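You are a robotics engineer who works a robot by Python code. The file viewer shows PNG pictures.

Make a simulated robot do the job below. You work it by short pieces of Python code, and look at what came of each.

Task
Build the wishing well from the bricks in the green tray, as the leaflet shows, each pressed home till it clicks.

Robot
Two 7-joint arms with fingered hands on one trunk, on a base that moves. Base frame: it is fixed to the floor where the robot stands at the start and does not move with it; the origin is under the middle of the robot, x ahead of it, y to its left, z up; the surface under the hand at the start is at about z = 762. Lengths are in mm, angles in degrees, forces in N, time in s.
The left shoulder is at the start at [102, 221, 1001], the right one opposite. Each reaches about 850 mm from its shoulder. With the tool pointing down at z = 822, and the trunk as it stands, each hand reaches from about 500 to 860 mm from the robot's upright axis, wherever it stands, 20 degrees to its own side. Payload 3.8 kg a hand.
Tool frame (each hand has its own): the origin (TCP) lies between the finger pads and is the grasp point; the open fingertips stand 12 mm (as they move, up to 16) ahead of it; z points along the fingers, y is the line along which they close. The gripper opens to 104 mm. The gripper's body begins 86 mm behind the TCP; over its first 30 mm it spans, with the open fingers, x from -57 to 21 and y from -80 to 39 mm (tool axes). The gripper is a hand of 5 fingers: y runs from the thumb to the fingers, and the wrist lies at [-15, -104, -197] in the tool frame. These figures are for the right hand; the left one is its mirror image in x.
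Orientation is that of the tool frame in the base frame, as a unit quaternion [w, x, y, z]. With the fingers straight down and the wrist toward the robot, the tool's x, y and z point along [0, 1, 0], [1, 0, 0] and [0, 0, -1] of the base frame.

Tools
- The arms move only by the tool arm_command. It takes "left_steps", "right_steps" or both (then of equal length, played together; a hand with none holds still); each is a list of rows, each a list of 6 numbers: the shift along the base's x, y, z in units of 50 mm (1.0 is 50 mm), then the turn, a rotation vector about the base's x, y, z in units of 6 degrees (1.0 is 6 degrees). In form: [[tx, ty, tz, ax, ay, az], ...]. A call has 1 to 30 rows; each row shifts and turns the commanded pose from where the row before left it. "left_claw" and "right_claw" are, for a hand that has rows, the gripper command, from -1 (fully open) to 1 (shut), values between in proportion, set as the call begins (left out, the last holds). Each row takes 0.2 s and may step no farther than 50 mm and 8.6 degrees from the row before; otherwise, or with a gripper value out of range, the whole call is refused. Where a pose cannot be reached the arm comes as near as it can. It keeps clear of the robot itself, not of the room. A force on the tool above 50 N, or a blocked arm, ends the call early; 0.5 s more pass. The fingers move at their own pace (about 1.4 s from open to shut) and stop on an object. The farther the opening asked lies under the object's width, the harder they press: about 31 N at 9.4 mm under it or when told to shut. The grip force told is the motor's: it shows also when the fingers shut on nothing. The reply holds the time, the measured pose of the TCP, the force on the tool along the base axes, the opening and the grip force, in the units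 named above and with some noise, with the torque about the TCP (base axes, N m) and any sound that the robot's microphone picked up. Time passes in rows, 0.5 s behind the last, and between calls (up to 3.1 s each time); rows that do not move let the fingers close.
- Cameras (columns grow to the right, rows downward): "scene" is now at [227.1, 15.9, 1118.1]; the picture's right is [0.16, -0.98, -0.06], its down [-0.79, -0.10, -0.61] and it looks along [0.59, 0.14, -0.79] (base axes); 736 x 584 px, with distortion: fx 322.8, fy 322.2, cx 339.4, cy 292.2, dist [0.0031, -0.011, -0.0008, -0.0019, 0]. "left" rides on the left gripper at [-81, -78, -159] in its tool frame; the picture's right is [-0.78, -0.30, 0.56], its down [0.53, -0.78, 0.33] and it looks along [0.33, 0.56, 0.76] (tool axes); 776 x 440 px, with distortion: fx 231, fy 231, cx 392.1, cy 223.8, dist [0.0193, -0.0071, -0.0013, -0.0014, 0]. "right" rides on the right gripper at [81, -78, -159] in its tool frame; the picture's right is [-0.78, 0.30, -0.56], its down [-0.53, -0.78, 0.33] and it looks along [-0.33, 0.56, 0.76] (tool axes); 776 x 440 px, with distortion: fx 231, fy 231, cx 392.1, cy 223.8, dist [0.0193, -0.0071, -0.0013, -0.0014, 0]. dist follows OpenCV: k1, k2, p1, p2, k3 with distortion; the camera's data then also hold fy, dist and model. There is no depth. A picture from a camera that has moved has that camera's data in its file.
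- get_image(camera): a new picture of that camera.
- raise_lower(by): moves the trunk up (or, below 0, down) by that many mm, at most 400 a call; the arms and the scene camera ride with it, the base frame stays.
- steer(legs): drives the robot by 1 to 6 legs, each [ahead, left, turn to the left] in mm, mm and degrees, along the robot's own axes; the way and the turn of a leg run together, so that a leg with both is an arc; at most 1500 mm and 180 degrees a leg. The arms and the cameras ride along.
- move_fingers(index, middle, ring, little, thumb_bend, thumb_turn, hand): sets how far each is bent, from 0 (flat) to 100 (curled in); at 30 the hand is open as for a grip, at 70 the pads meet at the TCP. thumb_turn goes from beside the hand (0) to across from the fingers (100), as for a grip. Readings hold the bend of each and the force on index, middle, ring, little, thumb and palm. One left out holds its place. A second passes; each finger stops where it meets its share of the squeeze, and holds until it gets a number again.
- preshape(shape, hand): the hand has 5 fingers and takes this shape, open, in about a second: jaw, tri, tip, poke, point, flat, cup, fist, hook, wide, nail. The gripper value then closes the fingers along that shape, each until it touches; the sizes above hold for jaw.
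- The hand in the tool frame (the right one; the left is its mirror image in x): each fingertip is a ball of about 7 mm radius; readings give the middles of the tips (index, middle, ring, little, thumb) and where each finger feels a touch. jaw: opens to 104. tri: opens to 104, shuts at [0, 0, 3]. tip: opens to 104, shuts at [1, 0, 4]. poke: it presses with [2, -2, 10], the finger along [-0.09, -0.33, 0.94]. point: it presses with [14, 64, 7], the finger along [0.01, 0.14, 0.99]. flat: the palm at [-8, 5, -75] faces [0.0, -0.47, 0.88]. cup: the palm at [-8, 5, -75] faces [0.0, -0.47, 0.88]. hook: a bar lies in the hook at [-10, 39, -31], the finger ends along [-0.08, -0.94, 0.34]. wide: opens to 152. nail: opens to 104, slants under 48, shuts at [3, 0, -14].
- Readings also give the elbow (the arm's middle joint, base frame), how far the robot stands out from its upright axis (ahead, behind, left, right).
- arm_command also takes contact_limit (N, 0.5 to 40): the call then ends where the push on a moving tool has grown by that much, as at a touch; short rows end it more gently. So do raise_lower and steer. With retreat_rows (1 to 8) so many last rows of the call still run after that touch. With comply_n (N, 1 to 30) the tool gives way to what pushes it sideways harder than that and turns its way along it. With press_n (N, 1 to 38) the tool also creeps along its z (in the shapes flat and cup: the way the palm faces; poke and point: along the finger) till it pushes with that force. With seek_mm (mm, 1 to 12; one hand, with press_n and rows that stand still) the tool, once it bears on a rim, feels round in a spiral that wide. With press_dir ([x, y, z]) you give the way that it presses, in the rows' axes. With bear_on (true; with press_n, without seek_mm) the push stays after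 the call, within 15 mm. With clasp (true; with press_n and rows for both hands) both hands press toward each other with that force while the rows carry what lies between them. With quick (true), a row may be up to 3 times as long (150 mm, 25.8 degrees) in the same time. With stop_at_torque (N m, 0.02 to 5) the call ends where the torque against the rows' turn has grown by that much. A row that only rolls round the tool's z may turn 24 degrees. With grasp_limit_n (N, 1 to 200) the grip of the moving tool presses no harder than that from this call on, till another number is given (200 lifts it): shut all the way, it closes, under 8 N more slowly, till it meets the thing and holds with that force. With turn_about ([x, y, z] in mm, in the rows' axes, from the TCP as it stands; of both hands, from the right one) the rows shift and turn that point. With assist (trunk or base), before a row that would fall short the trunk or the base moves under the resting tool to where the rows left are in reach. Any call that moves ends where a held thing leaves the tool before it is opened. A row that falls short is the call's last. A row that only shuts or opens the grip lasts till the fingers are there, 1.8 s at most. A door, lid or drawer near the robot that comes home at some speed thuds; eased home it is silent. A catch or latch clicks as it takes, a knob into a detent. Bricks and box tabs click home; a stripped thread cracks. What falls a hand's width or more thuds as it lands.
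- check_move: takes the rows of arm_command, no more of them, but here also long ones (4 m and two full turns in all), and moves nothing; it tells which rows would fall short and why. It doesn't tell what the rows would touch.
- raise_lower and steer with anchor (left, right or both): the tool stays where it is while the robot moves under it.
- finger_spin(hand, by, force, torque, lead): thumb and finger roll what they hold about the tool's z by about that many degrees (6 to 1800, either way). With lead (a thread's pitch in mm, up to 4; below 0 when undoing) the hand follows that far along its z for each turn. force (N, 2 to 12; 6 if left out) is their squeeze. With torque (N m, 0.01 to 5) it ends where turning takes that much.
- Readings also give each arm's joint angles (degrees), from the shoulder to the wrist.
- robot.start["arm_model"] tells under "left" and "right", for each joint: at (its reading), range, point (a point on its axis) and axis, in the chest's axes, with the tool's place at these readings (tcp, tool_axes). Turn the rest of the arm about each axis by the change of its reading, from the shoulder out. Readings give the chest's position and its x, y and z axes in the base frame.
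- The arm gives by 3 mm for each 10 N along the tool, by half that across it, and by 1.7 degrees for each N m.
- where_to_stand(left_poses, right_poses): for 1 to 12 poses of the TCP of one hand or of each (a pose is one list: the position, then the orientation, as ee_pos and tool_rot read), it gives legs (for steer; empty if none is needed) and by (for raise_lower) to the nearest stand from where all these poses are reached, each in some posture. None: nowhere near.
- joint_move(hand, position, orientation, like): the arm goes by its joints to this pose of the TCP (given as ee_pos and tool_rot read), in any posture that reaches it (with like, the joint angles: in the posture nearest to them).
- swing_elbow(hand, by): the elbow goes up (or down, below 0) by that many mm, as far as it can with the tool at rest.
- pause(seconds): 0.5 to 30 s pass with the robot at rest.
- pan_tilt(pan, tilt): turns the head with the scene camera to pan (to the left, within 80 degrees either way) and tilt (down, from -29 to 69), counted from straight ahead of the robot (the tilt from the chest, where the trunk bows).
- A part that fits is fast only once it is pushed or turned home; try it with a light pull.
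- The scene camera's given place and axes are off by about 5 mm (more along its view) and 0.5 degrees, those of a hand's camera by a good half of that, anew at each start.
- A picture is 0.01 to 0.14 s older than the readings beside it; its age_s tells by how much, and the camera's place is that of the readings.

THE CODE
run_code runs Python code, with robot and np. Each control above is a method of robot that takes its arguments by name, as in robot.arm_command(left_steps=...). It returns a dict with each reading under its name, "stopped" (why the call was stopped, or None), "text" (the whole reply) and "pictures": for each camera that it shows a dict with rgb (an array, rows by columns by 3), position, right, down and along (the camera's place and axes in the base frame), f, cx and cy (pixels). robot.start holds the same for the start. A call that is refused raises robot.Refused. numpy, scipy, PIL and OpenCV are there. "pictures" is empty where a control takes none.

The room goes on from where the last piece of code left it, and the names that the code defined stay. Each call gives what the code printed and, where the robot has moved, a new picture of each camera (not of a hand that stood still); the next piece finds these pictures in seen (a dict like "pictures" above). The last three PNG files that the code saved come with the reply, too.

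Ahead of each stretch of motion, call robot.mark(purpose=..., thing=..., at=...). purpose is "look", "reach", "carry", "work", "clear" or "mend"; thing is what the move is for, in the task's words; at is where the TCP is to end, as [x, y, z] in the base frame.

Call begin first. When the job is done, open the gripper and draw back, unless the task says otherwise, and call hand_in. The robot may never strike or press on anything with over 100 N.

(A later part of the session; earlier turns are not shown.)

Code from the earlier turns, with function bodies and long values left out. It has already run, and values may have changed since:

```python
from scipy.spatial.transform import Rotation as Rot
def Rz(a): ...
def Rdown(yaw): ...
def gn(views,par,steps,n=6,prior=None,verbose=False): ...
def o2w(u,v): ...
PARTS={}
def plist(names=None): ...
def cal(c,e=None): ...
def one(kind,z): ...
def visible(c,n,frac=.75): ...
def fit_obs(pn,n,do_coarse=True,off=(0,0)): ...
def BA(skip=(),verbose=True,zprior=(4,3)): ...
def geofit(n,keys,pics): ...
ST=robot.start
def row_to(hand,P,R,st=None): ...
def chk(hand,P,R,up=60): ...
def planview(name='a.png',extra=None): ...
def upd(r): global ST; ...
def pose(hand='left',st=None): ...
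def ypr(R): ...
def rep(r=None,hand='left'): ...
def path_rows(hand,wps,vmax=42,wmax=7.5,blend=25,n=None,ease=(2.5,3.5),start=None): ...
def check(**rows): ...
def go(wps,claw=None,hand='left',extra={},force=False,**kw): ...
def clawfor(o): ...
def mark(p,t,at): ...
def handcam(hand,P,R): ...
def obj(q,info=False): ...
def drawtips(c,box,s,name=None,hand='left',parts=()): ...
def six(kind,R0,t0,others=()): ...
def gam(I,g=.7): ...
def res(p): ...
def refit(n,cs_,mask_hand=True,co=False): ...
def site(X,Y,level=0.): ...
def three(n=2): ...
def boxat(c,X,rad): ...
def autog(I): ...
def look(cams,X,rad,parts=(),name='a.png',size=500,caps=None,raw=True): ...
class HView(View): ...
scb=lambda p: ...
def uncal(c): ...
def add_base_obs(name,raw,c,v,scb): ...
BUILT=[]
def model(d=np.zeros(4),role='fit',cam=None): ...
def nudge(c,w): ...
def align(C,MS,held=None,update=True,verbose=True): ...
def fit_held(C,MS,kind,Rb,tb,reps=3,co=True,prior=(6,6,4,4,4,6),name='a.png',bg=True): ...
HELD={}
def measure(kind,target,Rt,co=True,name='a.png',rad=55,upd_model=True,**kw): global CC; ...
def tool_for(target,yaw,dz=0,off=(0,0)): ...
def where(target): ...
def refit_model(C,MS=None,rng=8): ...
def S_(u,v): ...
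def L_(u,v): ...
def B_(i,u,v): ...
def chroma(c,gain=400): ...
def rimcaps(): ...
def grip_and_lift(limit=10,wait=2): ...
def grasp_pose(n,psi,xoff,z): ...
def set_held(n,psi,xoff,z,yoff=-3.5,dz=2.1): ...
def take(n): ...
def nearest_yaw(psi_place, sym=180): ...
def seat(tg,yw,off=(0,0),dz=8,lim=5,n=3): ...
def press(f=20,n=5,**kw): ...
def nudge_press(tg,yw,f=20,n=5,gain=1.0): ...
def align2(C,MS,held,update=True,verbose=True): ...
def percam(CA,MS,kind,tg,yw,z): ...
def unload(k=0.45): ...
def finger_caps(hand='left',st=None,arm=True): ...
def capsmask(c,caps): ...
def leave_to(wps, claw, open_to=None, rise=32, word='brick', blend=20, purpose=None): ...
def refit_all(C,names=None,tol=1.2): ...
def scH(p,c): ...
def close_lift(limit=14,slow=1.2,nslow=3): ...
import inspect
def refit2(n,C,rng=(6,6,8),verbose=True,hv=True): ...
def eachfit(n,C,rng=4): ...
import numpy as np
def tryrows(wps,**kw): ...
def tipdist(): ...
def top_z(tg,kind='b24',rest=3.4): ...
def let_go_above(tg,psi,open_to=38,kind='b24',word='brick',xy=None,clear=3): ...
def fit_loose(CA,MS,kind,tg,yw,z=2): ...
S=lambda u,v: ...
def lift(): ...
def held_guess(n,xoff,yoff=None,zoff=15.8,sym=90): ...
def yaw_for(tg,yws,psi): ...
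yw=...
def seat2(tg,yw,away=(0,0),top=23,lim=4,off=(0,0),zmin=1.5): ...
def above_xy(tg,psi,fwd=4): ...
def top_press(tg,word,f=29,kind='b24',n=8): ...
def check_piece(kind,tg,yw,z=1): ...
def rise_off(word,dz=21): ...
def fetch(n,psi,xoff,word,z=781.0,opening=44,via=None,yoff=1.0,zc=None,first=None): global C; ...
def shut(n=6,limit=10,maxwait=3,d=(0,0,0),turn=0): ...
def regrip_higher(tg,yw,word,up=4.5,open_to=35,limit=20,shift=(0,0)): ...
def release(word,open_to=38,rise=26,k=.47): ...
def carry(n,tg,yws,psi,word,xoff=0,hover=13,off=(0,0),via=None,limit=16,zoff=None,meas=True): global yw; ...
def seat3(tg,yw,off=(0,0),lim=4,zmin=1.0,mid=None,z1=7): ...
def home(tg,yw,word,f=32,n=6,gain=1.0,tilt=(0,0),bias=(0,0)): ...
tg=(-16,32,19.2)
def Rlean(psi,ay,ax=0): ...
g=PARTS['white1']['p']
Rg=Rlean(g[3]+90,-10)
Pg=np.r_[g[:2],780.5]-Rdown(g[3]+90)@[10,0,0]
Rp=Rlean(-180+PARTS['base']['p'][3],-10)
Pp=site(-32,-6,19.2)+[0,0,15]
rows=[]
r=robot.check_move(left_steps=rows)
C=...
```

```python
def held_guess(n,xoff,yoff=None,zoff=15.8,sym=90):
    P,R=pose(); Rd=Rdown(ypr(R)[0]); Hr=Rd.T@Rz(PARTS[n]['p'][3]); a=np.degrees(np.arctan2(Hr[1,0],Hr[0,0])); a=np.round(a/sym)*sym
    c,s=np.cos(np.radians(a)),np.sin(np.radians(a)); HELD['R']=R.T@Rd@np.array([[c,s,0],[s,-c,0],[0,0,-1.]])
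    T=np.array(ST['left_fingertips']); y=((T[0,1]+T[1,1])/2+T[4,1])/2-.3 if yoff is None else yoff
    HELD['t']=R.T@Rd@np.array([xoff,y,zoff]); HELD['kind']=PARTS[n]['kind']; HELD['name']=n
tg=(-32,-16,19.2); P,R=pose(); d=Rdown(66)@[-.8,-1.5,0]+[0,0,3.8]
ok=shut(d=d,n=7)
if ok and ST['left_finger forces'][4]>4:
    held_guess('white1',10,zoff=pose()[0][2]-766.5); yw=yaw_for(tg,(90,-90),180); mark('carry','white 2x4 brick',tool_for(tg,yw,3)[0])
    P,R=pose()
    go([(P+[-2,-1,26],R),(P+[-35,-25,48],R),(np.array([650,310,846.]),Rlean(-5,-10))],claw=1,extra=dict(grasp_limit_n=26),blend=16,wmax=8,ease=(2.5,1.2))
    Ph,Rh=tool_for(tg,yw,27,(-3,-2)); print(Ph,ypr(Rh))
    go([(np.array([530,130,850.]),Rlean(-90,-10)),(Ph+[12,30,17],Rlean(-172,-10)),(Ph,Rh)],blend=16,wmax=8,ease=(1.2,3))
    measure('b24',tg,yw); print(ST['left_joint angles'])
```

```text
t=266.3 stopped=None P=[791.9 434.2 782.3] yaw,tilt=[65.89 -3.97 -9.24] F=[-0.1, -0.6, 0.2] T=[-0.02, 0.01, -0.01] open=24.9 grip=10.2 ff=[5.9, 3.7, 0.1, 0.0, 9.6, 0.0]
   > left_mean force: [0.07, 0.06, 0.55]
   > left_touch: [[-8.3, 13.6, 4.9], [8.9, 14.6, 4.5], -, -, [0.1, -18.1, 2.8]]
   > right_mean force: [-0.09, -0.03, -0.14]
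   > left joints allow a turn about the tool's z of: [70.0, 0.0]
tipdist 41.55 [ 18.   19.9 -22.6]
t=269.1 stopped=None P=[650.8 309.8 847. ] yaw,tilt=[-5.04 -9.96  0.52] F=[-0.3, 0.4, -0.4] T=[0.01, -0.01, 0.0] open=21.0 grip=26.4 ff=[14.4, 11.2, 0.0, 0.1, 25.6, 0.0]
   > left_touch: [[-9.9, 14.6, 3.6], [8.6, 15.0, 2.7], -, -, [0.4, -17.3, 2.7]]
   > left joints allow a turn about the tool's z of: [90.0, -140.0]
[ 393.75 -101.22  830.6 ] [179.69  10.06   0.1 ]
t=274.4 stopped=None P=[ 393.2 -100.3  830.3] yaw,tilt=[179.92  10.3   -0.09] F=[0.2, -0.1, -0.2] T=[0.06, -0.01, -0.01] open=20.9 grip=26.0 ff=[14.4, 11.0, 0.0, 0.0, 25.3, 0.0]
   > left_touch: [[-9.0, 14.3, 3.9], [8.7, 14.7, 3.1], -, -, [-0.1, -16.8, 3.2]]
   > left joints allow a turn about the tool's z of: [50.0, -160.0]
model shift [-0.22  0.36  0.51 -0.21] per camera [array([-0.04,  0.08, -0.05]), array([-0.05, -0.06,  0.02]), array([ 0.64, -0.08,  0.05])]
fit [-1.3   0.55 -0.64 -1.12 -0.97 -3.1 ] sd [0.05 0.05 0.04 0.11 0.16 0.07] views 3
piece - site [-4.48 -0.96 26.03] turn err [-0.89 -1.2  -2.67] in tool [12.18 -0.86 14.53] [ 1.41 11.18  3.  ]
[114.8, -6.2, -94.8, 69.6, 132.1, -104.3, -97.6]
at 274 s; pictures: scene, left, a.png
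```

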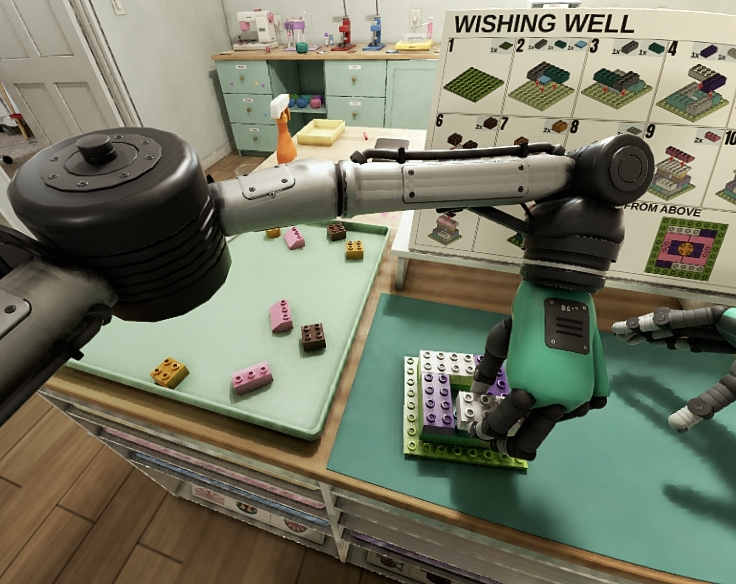

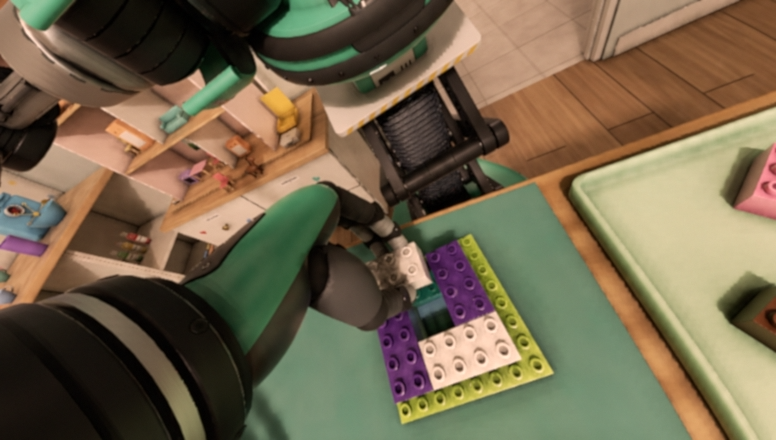

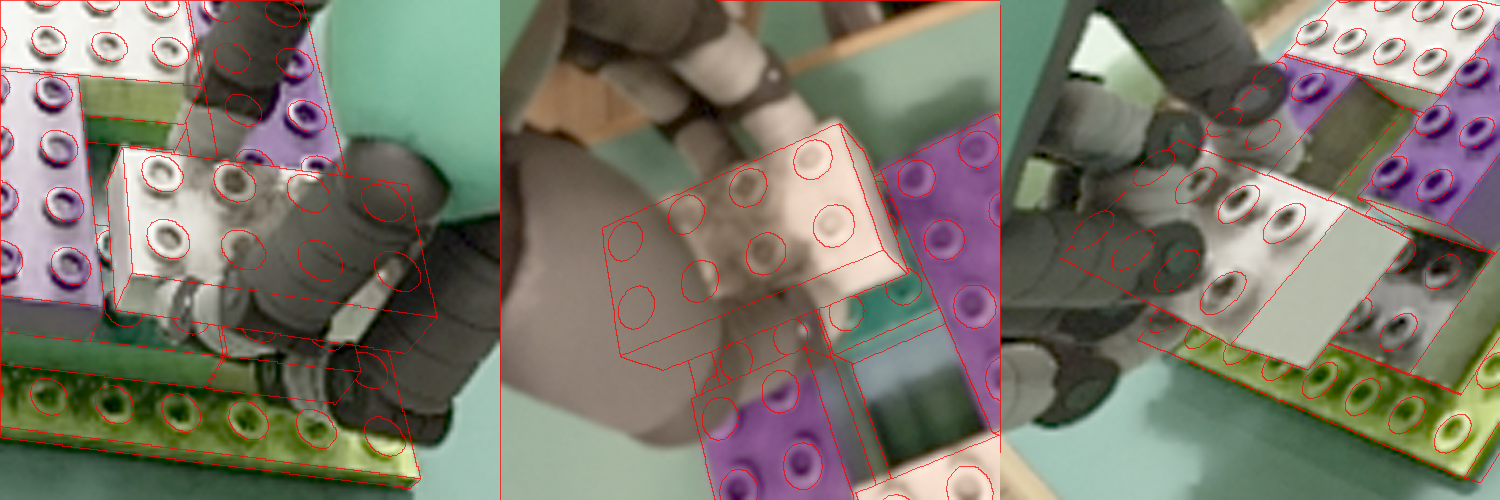

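```python
go([tool_for(tg,yw,23,(-2.2,-1.3)),tool_for(tg,yw,13,(-2,-1.1))],vmax=7,wmax=2,blend=2,ease=(1.2,1.2)); where(tg)
measure('b24',tg,yw,co=False)
seat3(tg,yw,off=(-.3,-.2))
measure('b24',tg,yw,co=False)
```

```text
t=275.7 stopped=None P=[ 394.8 -100.6  817.2] yaw,tilt=[-177.8    11.02    1.19] F=[0.4, 0.3, -0.1] T=[-0.01, -0.01, 0.02] open=20.9 grip=26.1 ff=[14.4, 11.1, 0.0, 0.0, 25.4, 0.1]
   > left_touch: [[-9.5, 14.2, 4.0], [8.7, 15.3, 3.1], -, -, [0.5, -16.0, 3.0]]
   > left joints allow a turn about the tool's z of: [40.0, -160.0]
   piece-site (if no slip) [-2.74 -0.99 12.79]
model shift [ 0.17 -0.12  0.2  -0.12] per camera [array([-0.16,  0.2 , -0.14]), array([-0.01, -0.11,  0.02]), array([0.34, 0.12, 0.2 ])]
fit [ 1.27 -1.09 -0.09 -0.81  0.59  0.07] sd [0.05 0.05 0.04 0.11 0.14 0.07] views 3
piece - site [-1.6  -2.02 12.7 ] turn err [-0.96  0.23 -0.13] in tool [13.32 -2.08 14.39] [ 0.8  11.99  2.99]
t=277.6 stopped=stopped in row 5 (left hand): the force on the tool changed by as much as was asked; the commanded pose now lies on the row's line, as far along as the tool got P=[396.  -99.8 808.7] yaw,tilt=[-177.39   11.74    1.49] F=[-0.1, 0.5, 1.4] T=[-0.04, -0.02, 0.03] open=21.0 grip=25.7 ff=[14.9, 11.4, 0.0, 0.0, 26.2, 0.0]
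   > left_touch: [[-9.4, 14.2, 3.6], [9.2, 14.4, 2.6], -, -, [-0.3, -17.3, 3.3]]
   > left joints allow a turn about the tool's z of: [40.0, -180.0]
   > stopped in row 5 (left hand): the force on the tool changed by as much as was asked; the commanded pose now lies on the row's line, as far along as the tool got
   piece-site (if no slip) [-0.4  -0.98  4.06]
model shift [0.11 0.02 0.23 0.04] per camera [array([-0.17,  0.16, -0.13]), array([ 0.19, -0.87,  0.13]), array([0.35, 0.09, 0.18])]
fit [-0.14  0.82 -0.32 -0.61 -0.48 -0.22] sd [0.05 0.06 0.04 0.13 0.16 0.07] views 3
piece - site [-0.68 -0.15  3.74] turn err [-0.83 -0.03  0.03] in tool [12.57 -1.99 14.87] [ 1.29 12.6   3.17]
at 278 s; pictures: scene, left, a.png
```

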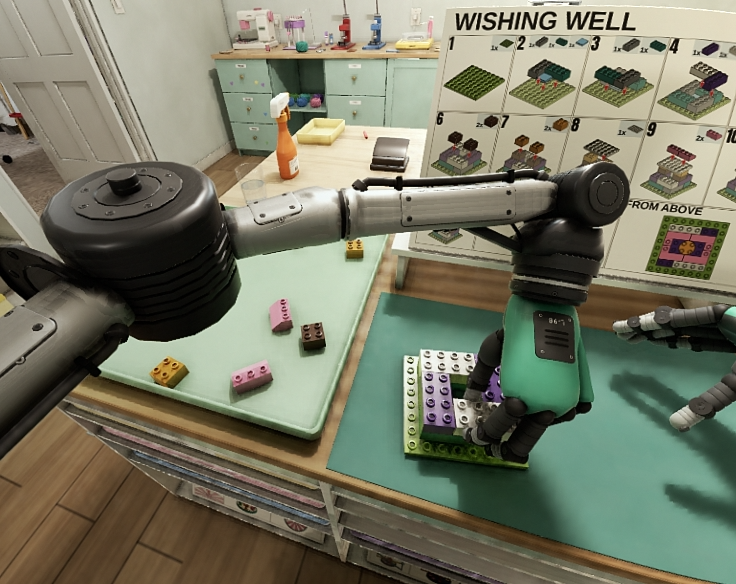

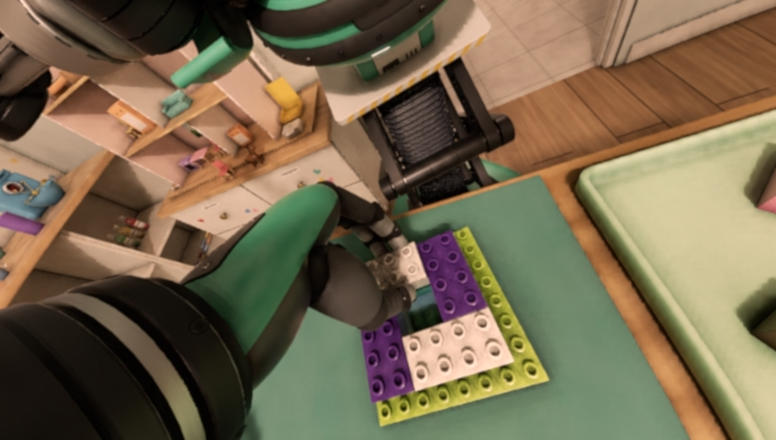

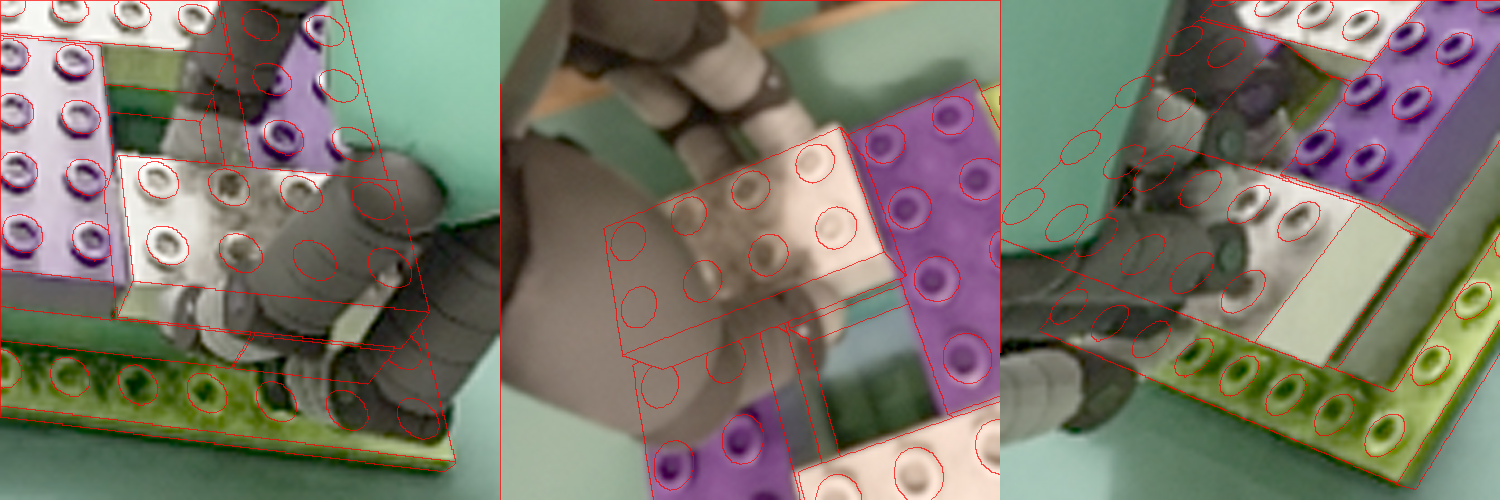

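```python
r=home(tg,yw,'white 2x4 brick',f=35,tilt=(1.5,0),gain=.9)
measure('b24',tg,yw,co=False)
```

```text
t=278.1 stopped=None P=[ 396.3 -100.3  809. ] yaw,tilt=[-177.47   14.19    1.37] F=[0.9, -1.1, 1.0] T=[0.0, -0.01, 0.01] open=20.9 grip=26.3 ff=[14.4, 11.7, 0.0, 0.0, 26.4, 0.1]
   > left_touch: [[-9.2, 13.8, 4.1], [9.2, 15.1, 3.2], -, -, [-0.3, -17.2, 3.4]]
   > left joints allow a turn about the tool's z of: [30.0, -170.0]
t=279.5 stopped=None P=[396.4 -99.8 803.6] yaw,tilt=[-177.63   13.96    1.1 ] F=[0.3, 2.6, 32.2] T=[0.06, -0.03, -0.1] open=22.7 grip=26.5 ff=[15.9, 14.0, 0.0, 0.0, 30.7, 0.0]
   > left_mean force: [1.36, 0.45, 20.58]
   > left_touch: [[-9.9, 13.2, 4.0], [9.3, 14.4, 2.3], -, -, [-1.1, -17.5, 2.6]]
   > right_mean force: [0.02, 0.14, 0.09]
   > left joints allow a turn about the tool's z of: [30.0, -230.0]
   > heard: click
   piece-site (if no slip) [-0.24  0.51 -1.69]
model shift [-0.19 -0.17  0.19 -0.16] per camera [array([-0.12,  0.42, -0.18]), array([ 0.16, -0.32,  0.02]), array([-0.24,  0.22,  0.18])]
fit [ 0.21 -0.94  1.85 -2.28 -0.15  0.07] sd [0.05 0.06 0.04 0.14 0.16 0.07] views 3
piece - site [ 0.21 -0.34  0.16] turn err [-0.91 -0.51 -0.03] in tool [13.04 -2.14 12.85] [ 1.4  14.88  3.1 ]
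at 280 s; pictures: scene, left, a.png
```

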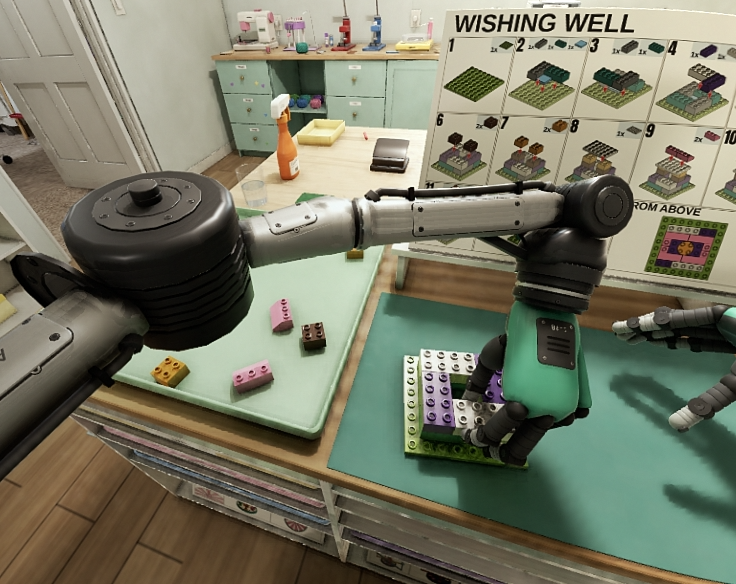

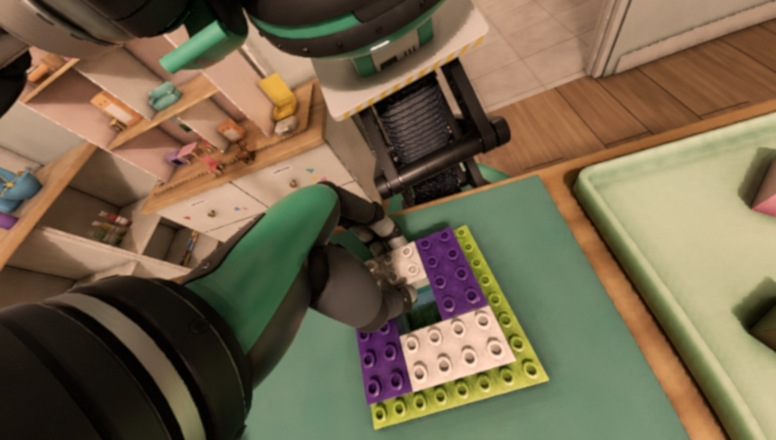

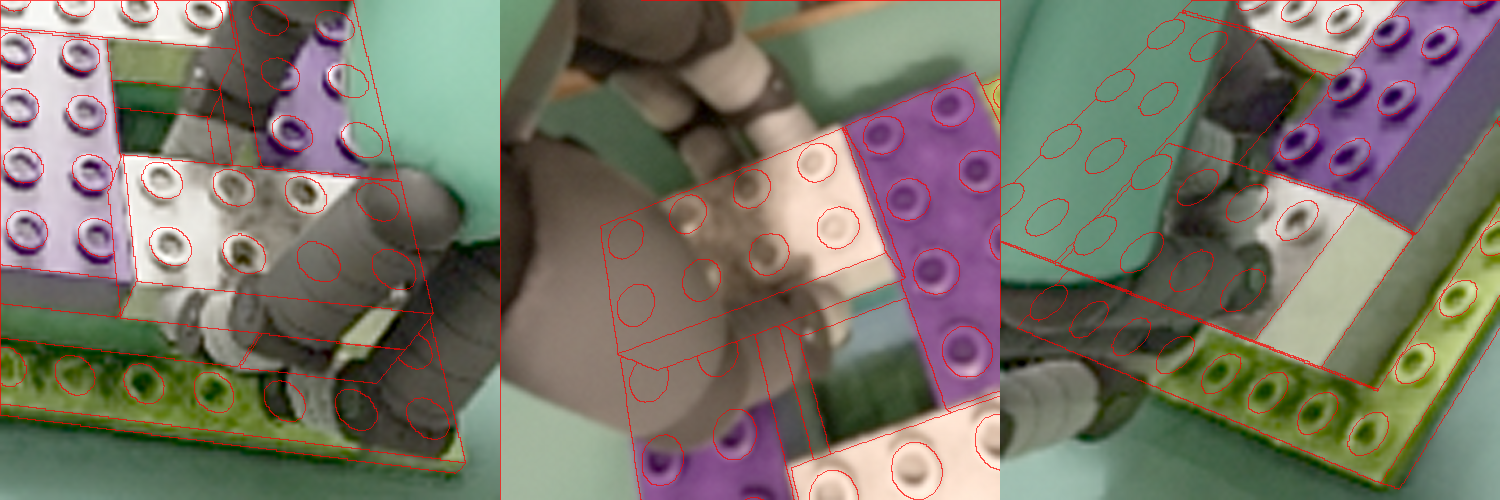

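```python
BUILT.append(('G','b24',-32,-16,19.2,90)); take('white1')
release('white 2x4 brick',38,k=.5,rise=28)
C=three(2); E=eachfit('brown2',[C[0],C[2]])
P,R=pose()
E=fetch('brown2',PARTS['brown2']['p'][3]-90,0,'brown 2x2 brick',z=780.3,yoff=0,opening=42,zc=850,via=[(np.array([455,20,850.]),Rdown(-110))])
look([C[0],C[2]],site(0,0,25),70,model(),name='b.png',size=700,raw=False)
```

```text
t=280.3 stopped=None P=[398.1 -99.8 803.4] yaw,tilt=[-177.47   14.02    1.53] F=[-0.3, -1.0, -1.2] T=[-0.05, 0.05, 0.0] open=21.5 grip=25.9 ff=[14.6, 11.4, 0.0, 0.0, 25.7, 0.0]
   > left_touch: [[-8.8, 13.6, 4.8], [9.4, 13.9, 3.1], -, -, [0.4, -18.0, 3.2]]
   > left joints allow a turn about the tool's z of: [30.0, -170.0]
t=281.8 stopped=None P=[396.2 -99.7 832.9] yaw,tilt=[-177.31   14.02    1.55] F=[-0.7, 0.3, 1.0] T=[-0.01, -0.02, -0.03] open=37.6 grip=0.2 ff=[0.1, 0.0, 0.0, 0.1, 0.0, 0.1]
   > left joints allow a turn about the tool's z of: [30.0, -170.0]
brown2 scene [510.11  99.97  16.96] in tool [-172.54 -124.53  108.93]
t=286.0 stopped=None P=[511.2  99.5 778.2] yaw,tilt=[-71.94   0.51   0.43] F=[-0.4, -0.5, -0.1] T=[-0.06, -0.03, 0.03] open=40.5 grip=0.0 ff=[0.3, 0.0, 0.0, 0.1, 0.0, 0.1]
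   > left joints allow a turn about the tool's z of: [160.0, -170.0]
brown2 scene [509.54 100.14  18.7 ] in tool [-1.33 -1.   10.9 ]
brown2 left [510.21 100.19  17.24] in tool [-0.68 -0.84 10.9 ]
at 286 s; pictures: scene, left, a.png, b.png
```

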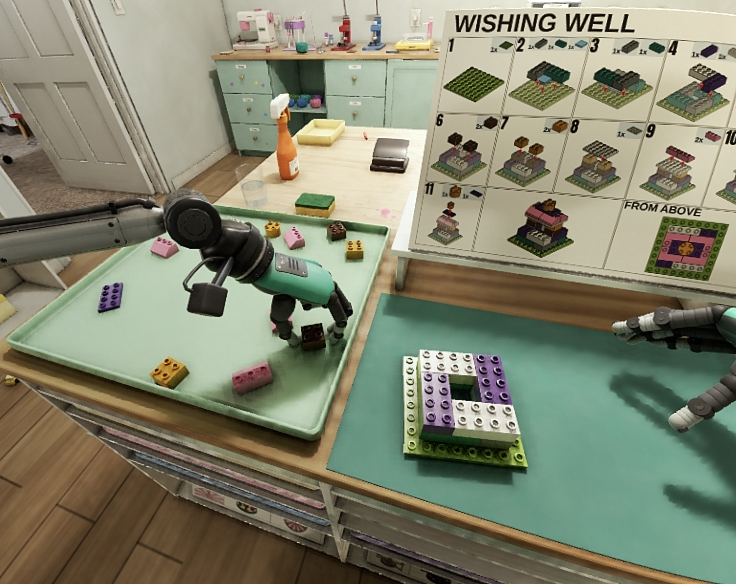

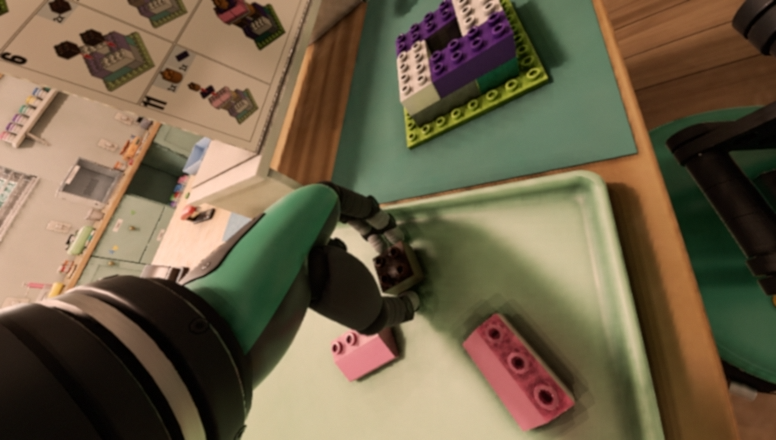

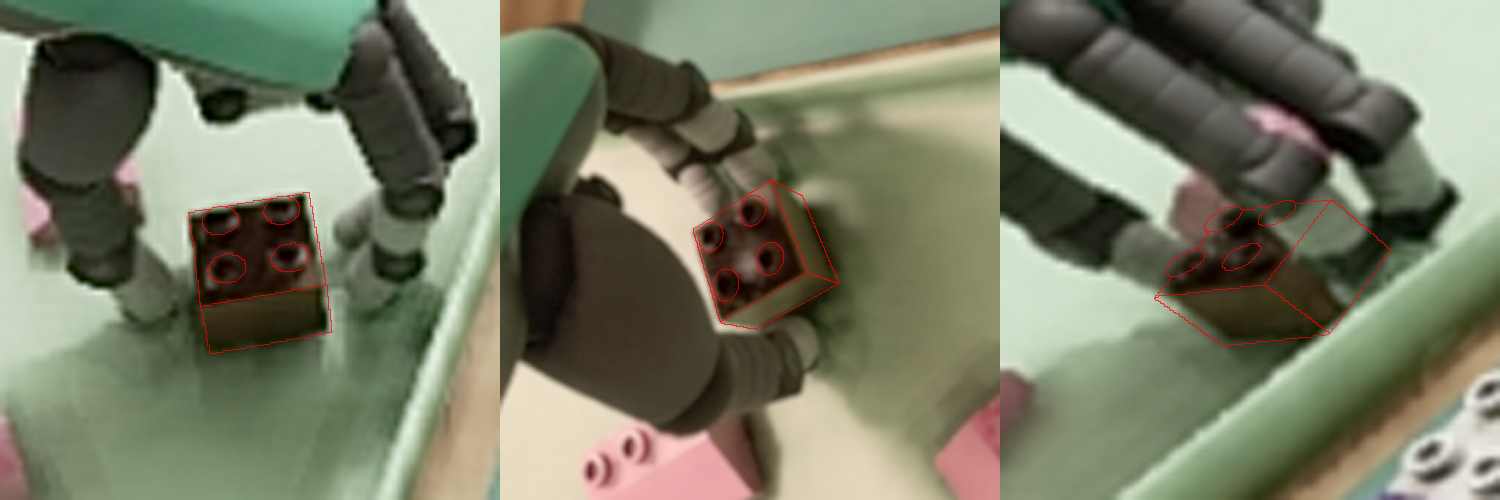

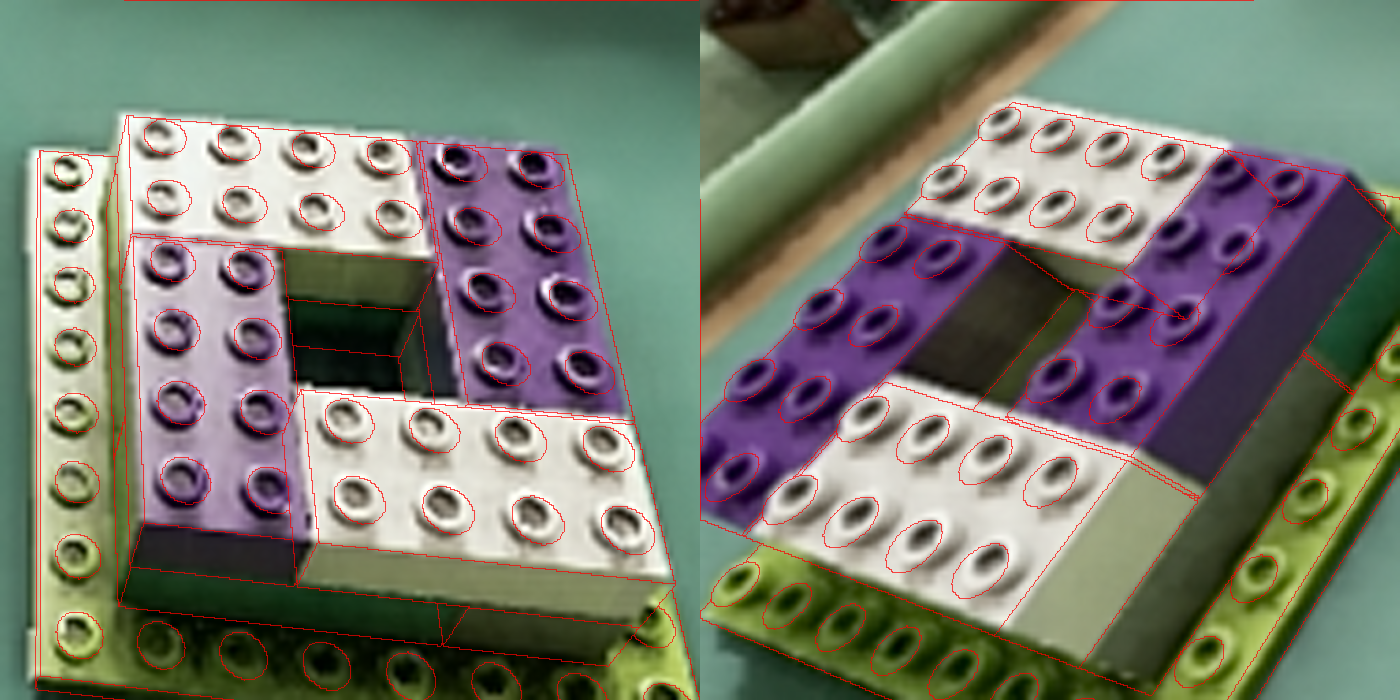

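```python
tg=(0,32,38.4); P,R=pose(); d=R@[-1,-.9,0]+[0,0,4.2]
if shut(d=d,n=7): 
    if carry('brown2',tg,(0,90,180,-90),-90,'brown 2x2 brick',xoff=0,limit=18,hover=12):
        seat3(tg,yw); measure('b22',tg,yw,co=False)
```

```text
t=287.9 stopped=None P=[510.3  99.9 783.3] yaw,tilt=[-72.05   0.51   0.43] F=[0.1, 0.3, -0.4] T=[0.0, -0.04, -0.01] open=24.2 grip=9.8 ff=[5.6, 4.2, 0.1, 0.0, 9.8, 0.1]
   > left_mean force: [-0.05, -0.12, 0.11]
   > left_touch: [[-9.4, 14.3, 5.2], [8.6, 13.8, 4.2], -, -, [0.1, -18.4, 3.9]]
   > right_mean force: [-0.13, -0.1, -0.01]
   > left joints allow a turn about the tool's z of: [160.0, -170.0]
tipdist 41.6 [ 17.9  19.3 -23. ]
t=289.0 stopped=None P=[508.9 100.7 809.5] yaw,tilt=[-72.05   0.51   0.43] F=[-0.6, -0.5, 0.5] T=[0.02, 0.0, 0.03] open=24.2 grip=10.2 ff=[5.4, 4.2, 0.0, 0.0, 9.8, 0.0]
   > left_touch: [[-9.3, 14.2, 4.9], [8.4, 13.7, 3.9], -, -, [0.2, -19.0, 3.0]]
   > left joints allow a turn about the tool's z of: [160.0, -200.0]
tipdist 41.6
t=291.2 stopped=None P=[432.4 -63.4 836.2] yaw,tilt=[-90.69   0.34   0.11] F=[-0.2, 0.0, -0.6] T=[-0.01, 0.02, 0.02] open=23.7 grip=17.7 ff=[10.1, 8.3, 0.0, 0.1, 18.4, 0.0]
   > left_touch: [[-9.3, 13.7, 3.4], [9.3, 14.7, 3.9], -, -, [0.4, -16.5, 3.7]]
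   > left joints allow a turn about the tool's z of: [160.0, -190.0]
model shift [ 0.4   0.13 -0.36  0.55] per camera [array([ 0.09,  0.31, -0.03]), array([-0.49, -0.19, -0.08]), array([ 0.24, -0.04,  0.01])]
fit [-0.56 -4.33  0.55 -2.5   2.96 -3.62] sd [0.1  0.1  0.13 0.29 0.25 0.2 ] views 3
piece - site [ 0.6  -4.1  13.24] turn err [-2.79  2.83 -4.08] in tool [-0.44  2.01 15.95] [-3.15 -2.68  3.62]
t=293.3 stopped=stopped in row 7 (left hand): the force on the tool changed by as much as was asked; the commanded pose now lies on the row's line, as far along as the tool got P=[430.9 -61.1 828. ] yaw,tilt=[-86.67   3.4   -2.65] F=[1.4, -0.3, 0.6] T=[0.02, -0.02, 0.0] open=23.6 grip=18.2 ff=[10.5, 7.9, 0.0, 0.0, 18.5, 0.0]
   > left_touch: [[-8.6, 14.1, 3.6], [8.7, 14.0, 3.9], -, -, [-0.1, -17.6, 2.7]]
   > left joints allow a turn about the tool's z of: [170.0, -170.0]
   > stopped in row 7 (left hand): the force on the tool changed by as much as was asked; the commanded pose now lies on the row's line, as far along as the tool got
   piece-site (if no slip) [ 0.01 -0.97  4.96]
model shift [ 0.33  0.08 -0.5   0.12] per camera [array([ 0.06,  0.26, -0.04]), array([-0.52, -0.1 , -0.17]), array([ 0.15, -0.02,  0.02])]
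fit [ 2.78  4.05 -2.1   8.65 -1.47  4.02] sd [0.11 0.11 0.15 0.31 0.31 0.19] views 3
piece - site [2.51 3.   2.86] turn err [ 8.83 -1.5   3.82] in tool [ 2.46 -1.74 18.41] [ 5.55 -1.1  -0.24]
at 293 s; pictures: scene, left, a.png
```

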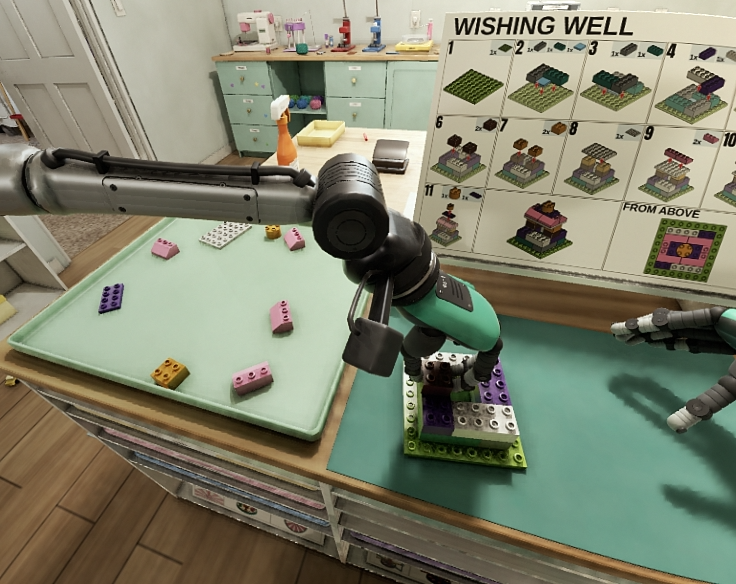

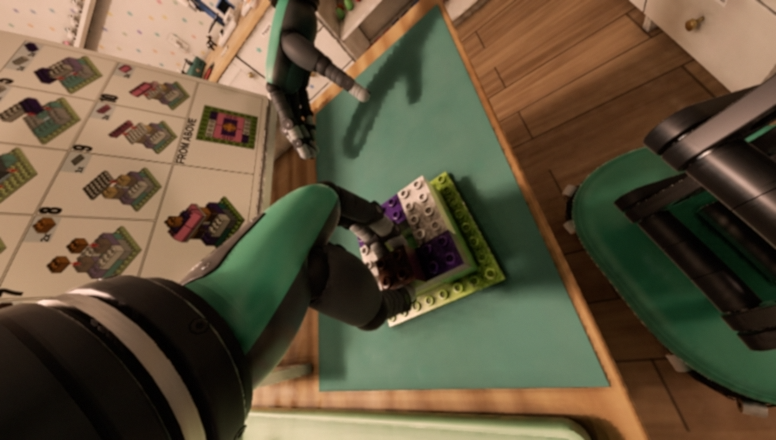

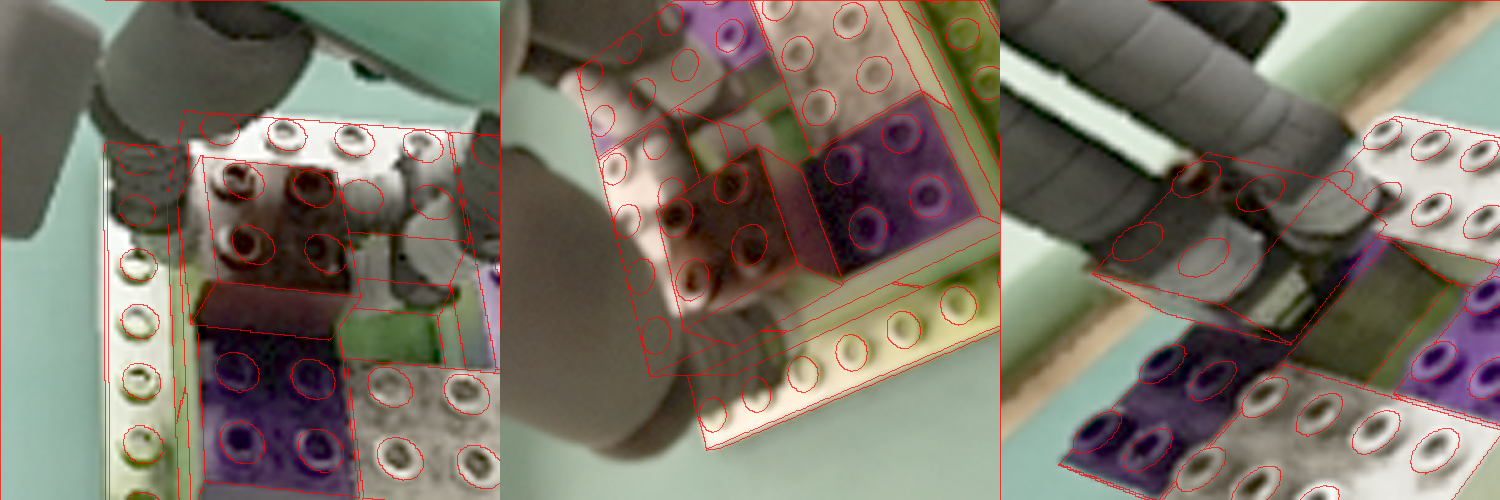

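```python
def reset_held(xoff=0,zoff=16.3):
    T=np.array(ST['left_fingertips']); y=((T[0,1]+T[1,1])/2+T[4,1])/2-.5
    HELD['R']=np.round(HELD['R']); HELD['t']=np.array([xoff,y,zoff])
reset_held(); print(HELD)
P,R=pose(); Rb=R@HELD['R']; tb=P+R@HELD['t']
C=three(4); caps=finger_caps(); MS=[capsmask(c,caps) for c in C]
CA=align2(C,MS,('b22',Rb,tb))
print('guess - site',Rz(PARTS['base']['p'][3]).T@(tb-site(*tg)))
def bright(c,g=.55):
    return dict(c,rgb=255*(np.clip(c['rgb'],0,255)/255)**g)
CB=[bright(c) for c in CA]
look(CB[:2],tb+[0,0,10],36,[('b22',Rb,tb)],name='a.png',size=700,raw=True,caps=caps)
```

```text
{'R': array([[ 1., -0.,  0.],
       [-0., -1.,  0.],
       [ 0., -0., -1.]]), 't': array([ 0. , -2.5, 16.3]), 'kind': 'b22', 'name': 'brown2', 'word': 'teal 2x4 brick'}
model shift [ 0.16  0.07 -0.52  0.05] per camera [array([ 0.04,  0.24, -0.04]), array([-0.55, -0.17, -0.16]), array([ 0.13, -0.01,  0.03])]
   per camera [array([-0.27,  0.  , -2.33, -0.14]), array([ 0.35,  0.34,  0.45, -0.28]), array([ 0.32,  0.04, -2.26, -0.09])]
guess - site [-0.21  3.41  4.89]
at 293 s; pictures: a.png
```

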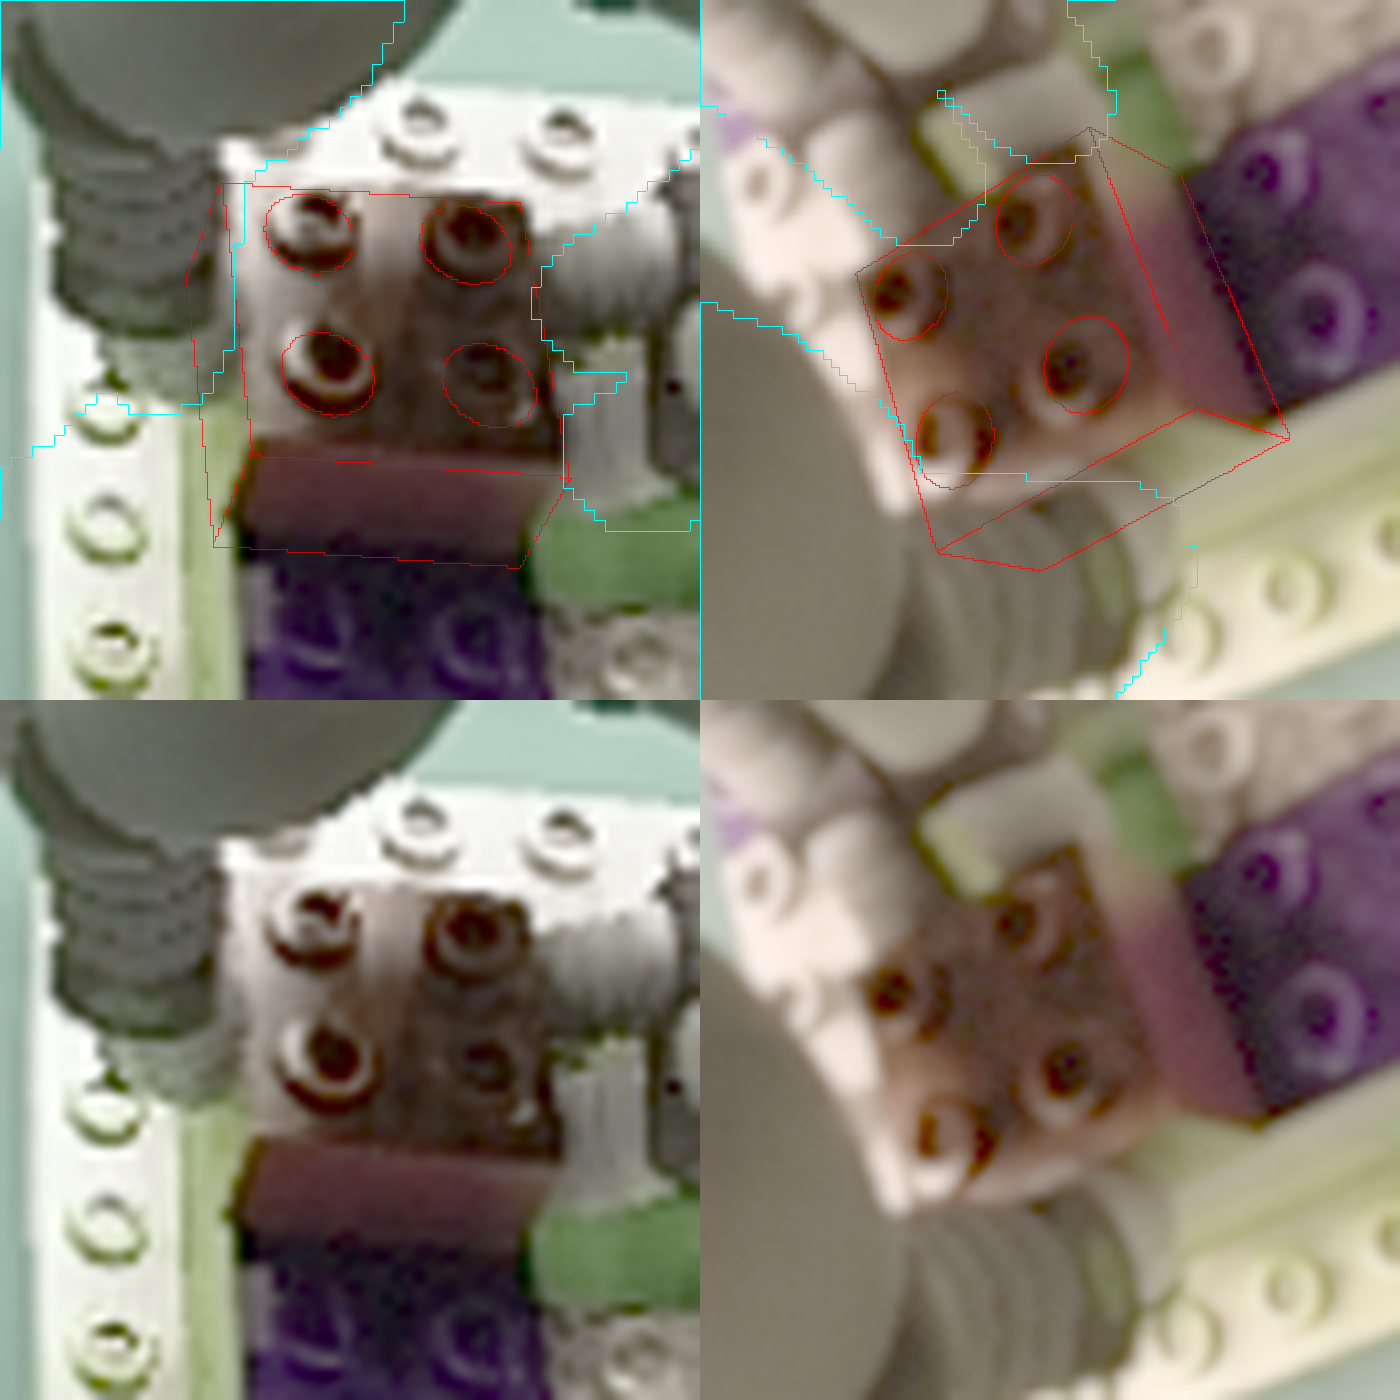

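```python
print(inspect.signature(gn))
for pr in[(2,2,1,1,1,1.5),(.5,.5,.2,.1,.1,.15),(.2,.2,.1,.05,.05,.1)]:
    R2,t2=fit_held(CA,MS,'b22',Rb,tb,co=False,prior=pr); print(pr,Rz(PARTS['base']['p'][3]).T@(t2-site(*tg)))
    R2,t2=fit_held(CB,MS,'b22',Rb,tb,co=False,prior=pr); print('  bright',Rz(PARTS['base']['p'][3]).T@(t2-site(*tg)))
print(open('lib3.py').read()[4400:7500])
```

```text
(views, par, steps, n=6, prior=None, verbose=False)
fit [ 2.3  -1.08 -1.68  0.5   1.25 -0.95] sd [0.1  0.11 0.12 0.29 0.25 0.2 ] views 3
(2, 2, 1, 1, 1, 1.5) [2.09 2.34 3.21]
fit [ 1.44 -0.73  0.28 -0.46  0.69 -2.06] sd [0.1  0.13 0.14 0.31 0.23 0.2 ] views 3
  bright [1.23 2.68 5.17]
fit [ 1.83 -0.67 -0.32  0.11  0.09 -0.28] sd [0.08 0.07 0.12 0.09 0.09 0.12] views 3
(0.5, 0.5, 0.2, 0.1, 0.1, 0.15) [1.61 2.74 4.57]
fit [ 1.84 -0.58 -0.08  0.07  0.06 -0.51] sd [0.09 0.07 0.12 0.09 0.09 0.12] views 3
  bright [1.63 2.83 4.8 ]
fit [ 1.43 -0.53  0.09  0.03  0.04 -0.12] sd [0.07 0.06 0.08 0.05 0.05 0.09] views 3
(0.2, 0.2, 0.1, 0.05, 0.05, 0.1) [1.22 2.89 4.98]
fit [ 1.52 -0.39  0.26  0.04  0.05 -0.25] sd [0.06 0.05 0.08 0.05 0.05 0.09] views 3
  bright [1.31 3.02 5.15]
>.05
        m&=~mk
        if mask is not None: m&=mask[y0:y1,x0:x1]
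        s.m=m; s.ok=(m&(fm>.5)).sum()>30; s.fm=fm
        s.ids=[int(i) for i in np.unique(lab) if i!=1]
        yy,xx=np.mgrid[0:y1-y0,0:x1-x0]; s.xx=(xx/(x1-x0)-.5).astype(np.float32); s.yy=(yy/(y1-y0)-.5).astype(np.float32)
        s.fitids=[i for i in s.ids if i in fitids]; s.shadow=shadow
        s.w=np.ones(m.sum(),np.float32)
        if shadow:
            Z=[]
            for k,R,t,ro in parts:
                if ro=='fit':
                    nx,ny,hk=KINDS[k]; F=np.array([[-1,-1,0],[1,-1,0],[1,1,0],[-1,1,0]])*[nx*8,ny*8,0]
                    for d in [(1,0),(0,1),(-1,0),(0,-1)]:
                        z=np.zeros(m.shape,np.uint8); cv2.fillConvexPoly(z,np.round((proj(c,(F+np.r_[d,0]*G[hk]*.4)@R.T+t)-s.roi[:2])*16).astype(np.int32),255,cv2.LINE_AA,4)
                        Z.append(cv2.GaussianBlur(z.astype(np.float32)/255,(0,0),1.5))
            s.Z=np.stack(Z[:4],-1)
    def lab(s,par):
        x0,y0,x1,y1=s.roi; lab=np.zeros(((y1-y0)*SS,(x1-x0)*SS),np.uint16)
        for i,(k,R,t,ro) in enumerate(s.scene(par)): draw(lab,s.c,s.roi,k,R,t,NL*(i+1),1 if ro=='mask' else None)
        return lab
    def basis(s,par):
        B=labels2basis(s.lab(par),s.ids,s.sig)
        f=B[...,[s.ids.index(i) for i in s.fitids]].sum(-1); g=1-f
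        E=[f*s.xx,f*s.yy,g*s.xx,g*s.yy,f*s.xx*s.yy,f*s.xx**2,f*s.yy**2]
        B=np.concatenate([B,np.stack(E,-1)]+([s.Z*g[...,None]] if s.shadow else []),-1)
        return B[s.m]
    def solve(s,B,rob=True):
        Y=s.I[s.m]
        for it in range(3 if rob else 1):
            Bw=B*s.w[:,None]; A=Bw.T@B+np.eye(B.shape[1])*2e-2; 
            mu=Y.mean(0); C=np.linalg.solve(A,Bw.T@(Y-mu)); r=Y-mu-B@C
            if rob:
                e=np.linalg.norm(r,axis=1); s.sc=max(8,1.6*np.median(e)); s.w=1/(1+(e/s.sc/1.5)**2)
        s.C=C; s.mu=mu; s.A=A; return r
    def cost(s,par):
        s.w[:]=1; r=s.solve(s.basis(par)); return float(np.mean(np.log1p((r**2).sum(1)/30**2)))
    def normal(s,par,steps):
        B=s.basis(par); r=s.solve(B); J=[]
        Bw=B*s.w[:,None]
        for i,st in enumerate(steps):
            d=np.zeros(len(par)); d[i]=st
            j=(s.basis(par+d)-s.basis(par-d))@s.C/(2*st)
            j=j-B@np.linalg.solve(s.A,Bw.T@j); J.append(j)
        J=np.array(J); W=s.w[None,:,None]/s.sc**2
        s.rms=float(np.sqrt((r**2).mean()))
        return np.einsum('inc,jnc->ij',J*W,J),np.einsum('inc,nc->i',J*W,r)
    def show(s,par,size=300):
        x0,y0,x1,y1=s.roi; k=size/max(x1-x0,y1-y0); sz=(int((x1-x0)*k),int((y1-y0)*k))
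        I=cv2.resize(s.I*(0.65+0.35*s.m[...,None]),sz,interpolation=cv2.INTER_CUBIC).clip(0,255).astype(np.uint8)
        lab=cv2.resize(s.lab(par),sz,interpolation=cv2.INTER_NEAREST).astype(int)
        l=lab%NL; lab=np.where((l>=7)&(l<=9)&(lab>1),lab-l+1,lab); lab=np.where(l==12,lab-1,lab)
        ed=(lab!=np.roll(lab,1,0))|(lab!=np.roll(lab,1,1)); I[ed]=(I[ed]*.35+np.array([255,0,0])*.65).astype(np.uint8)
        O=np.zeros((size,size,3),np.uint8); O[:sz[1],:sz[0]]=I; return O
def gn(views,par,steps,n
at 293 s; pictures: none, as the robot has not moved
```

```python
TIGHT=(.5,.5,.25,.15,.15,.2)
P,R=pose(); HELD['t']=R.T@(site(*tg)+Rz(PARTS['base']['p'][3])@[1.3,2.8,4.9]-P); print(HELD['t'])
mark('mend','brown 2x2 brick',tool_for(tg,yw,3)[0])
seat3(tg,yw,z1=7.5); measure('b22',tg,yw,co=False,prior=TIGHT,rad=40)
```

```text
[ 1.47 -1.8  16.32]
t=295.6 stopped=stopped in row 8 (left hand): the force on the tool changed by as much as was asked; the commanded pose now lies on the row's line, as far along as the tool got P=[431.7 -62.1 826.3] yaw,tilt=[-90.    -0.34   0.34] F=[0.8, 0.7, -0.6] T=[-0.01, 0.02, 0.05] open=23.5 grip=17.9 ff=[10.3, 7.8, 0.0, 0.1, 18.7, 0.1]
   > left_touch: [[-9.8, 14.7, 3.9], [9.3, 14.8, 3.9], -, -, [0.2, -17.9, 3.4]]
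   > left joints allow a turn about the tool's z of: [160.0, -190.0]
   > stopped in row 8 (left hand): the force on the tool changed by as much as was asked; the commanded pose now lies on the row's line, as far along as the tool got
   piece-site (if no slip) [1.36 0.66 2.96]
model shift [-0.05  0.14 -0.42 -0.48] per camera [array([ 0.01,  0.34, -0.08]), array([-0.46, -0.12, -0.11]), array([ 0.16, -0.02,  0.02])]
fit [-1.71 -0.6  -1.03  0.3   0.07 -0.64] sd [0.09 0.08 0.14 0.13 0.13 0.12] views 3
piece - site [-0.56 -0.09  1.93] turn err [-0.04  0.42 -0.12] in tool [-0.23 -1.2  17.37] [ 0.3  -0.08  0.64]
at 296 s; pictures: scene, left, a.png
```

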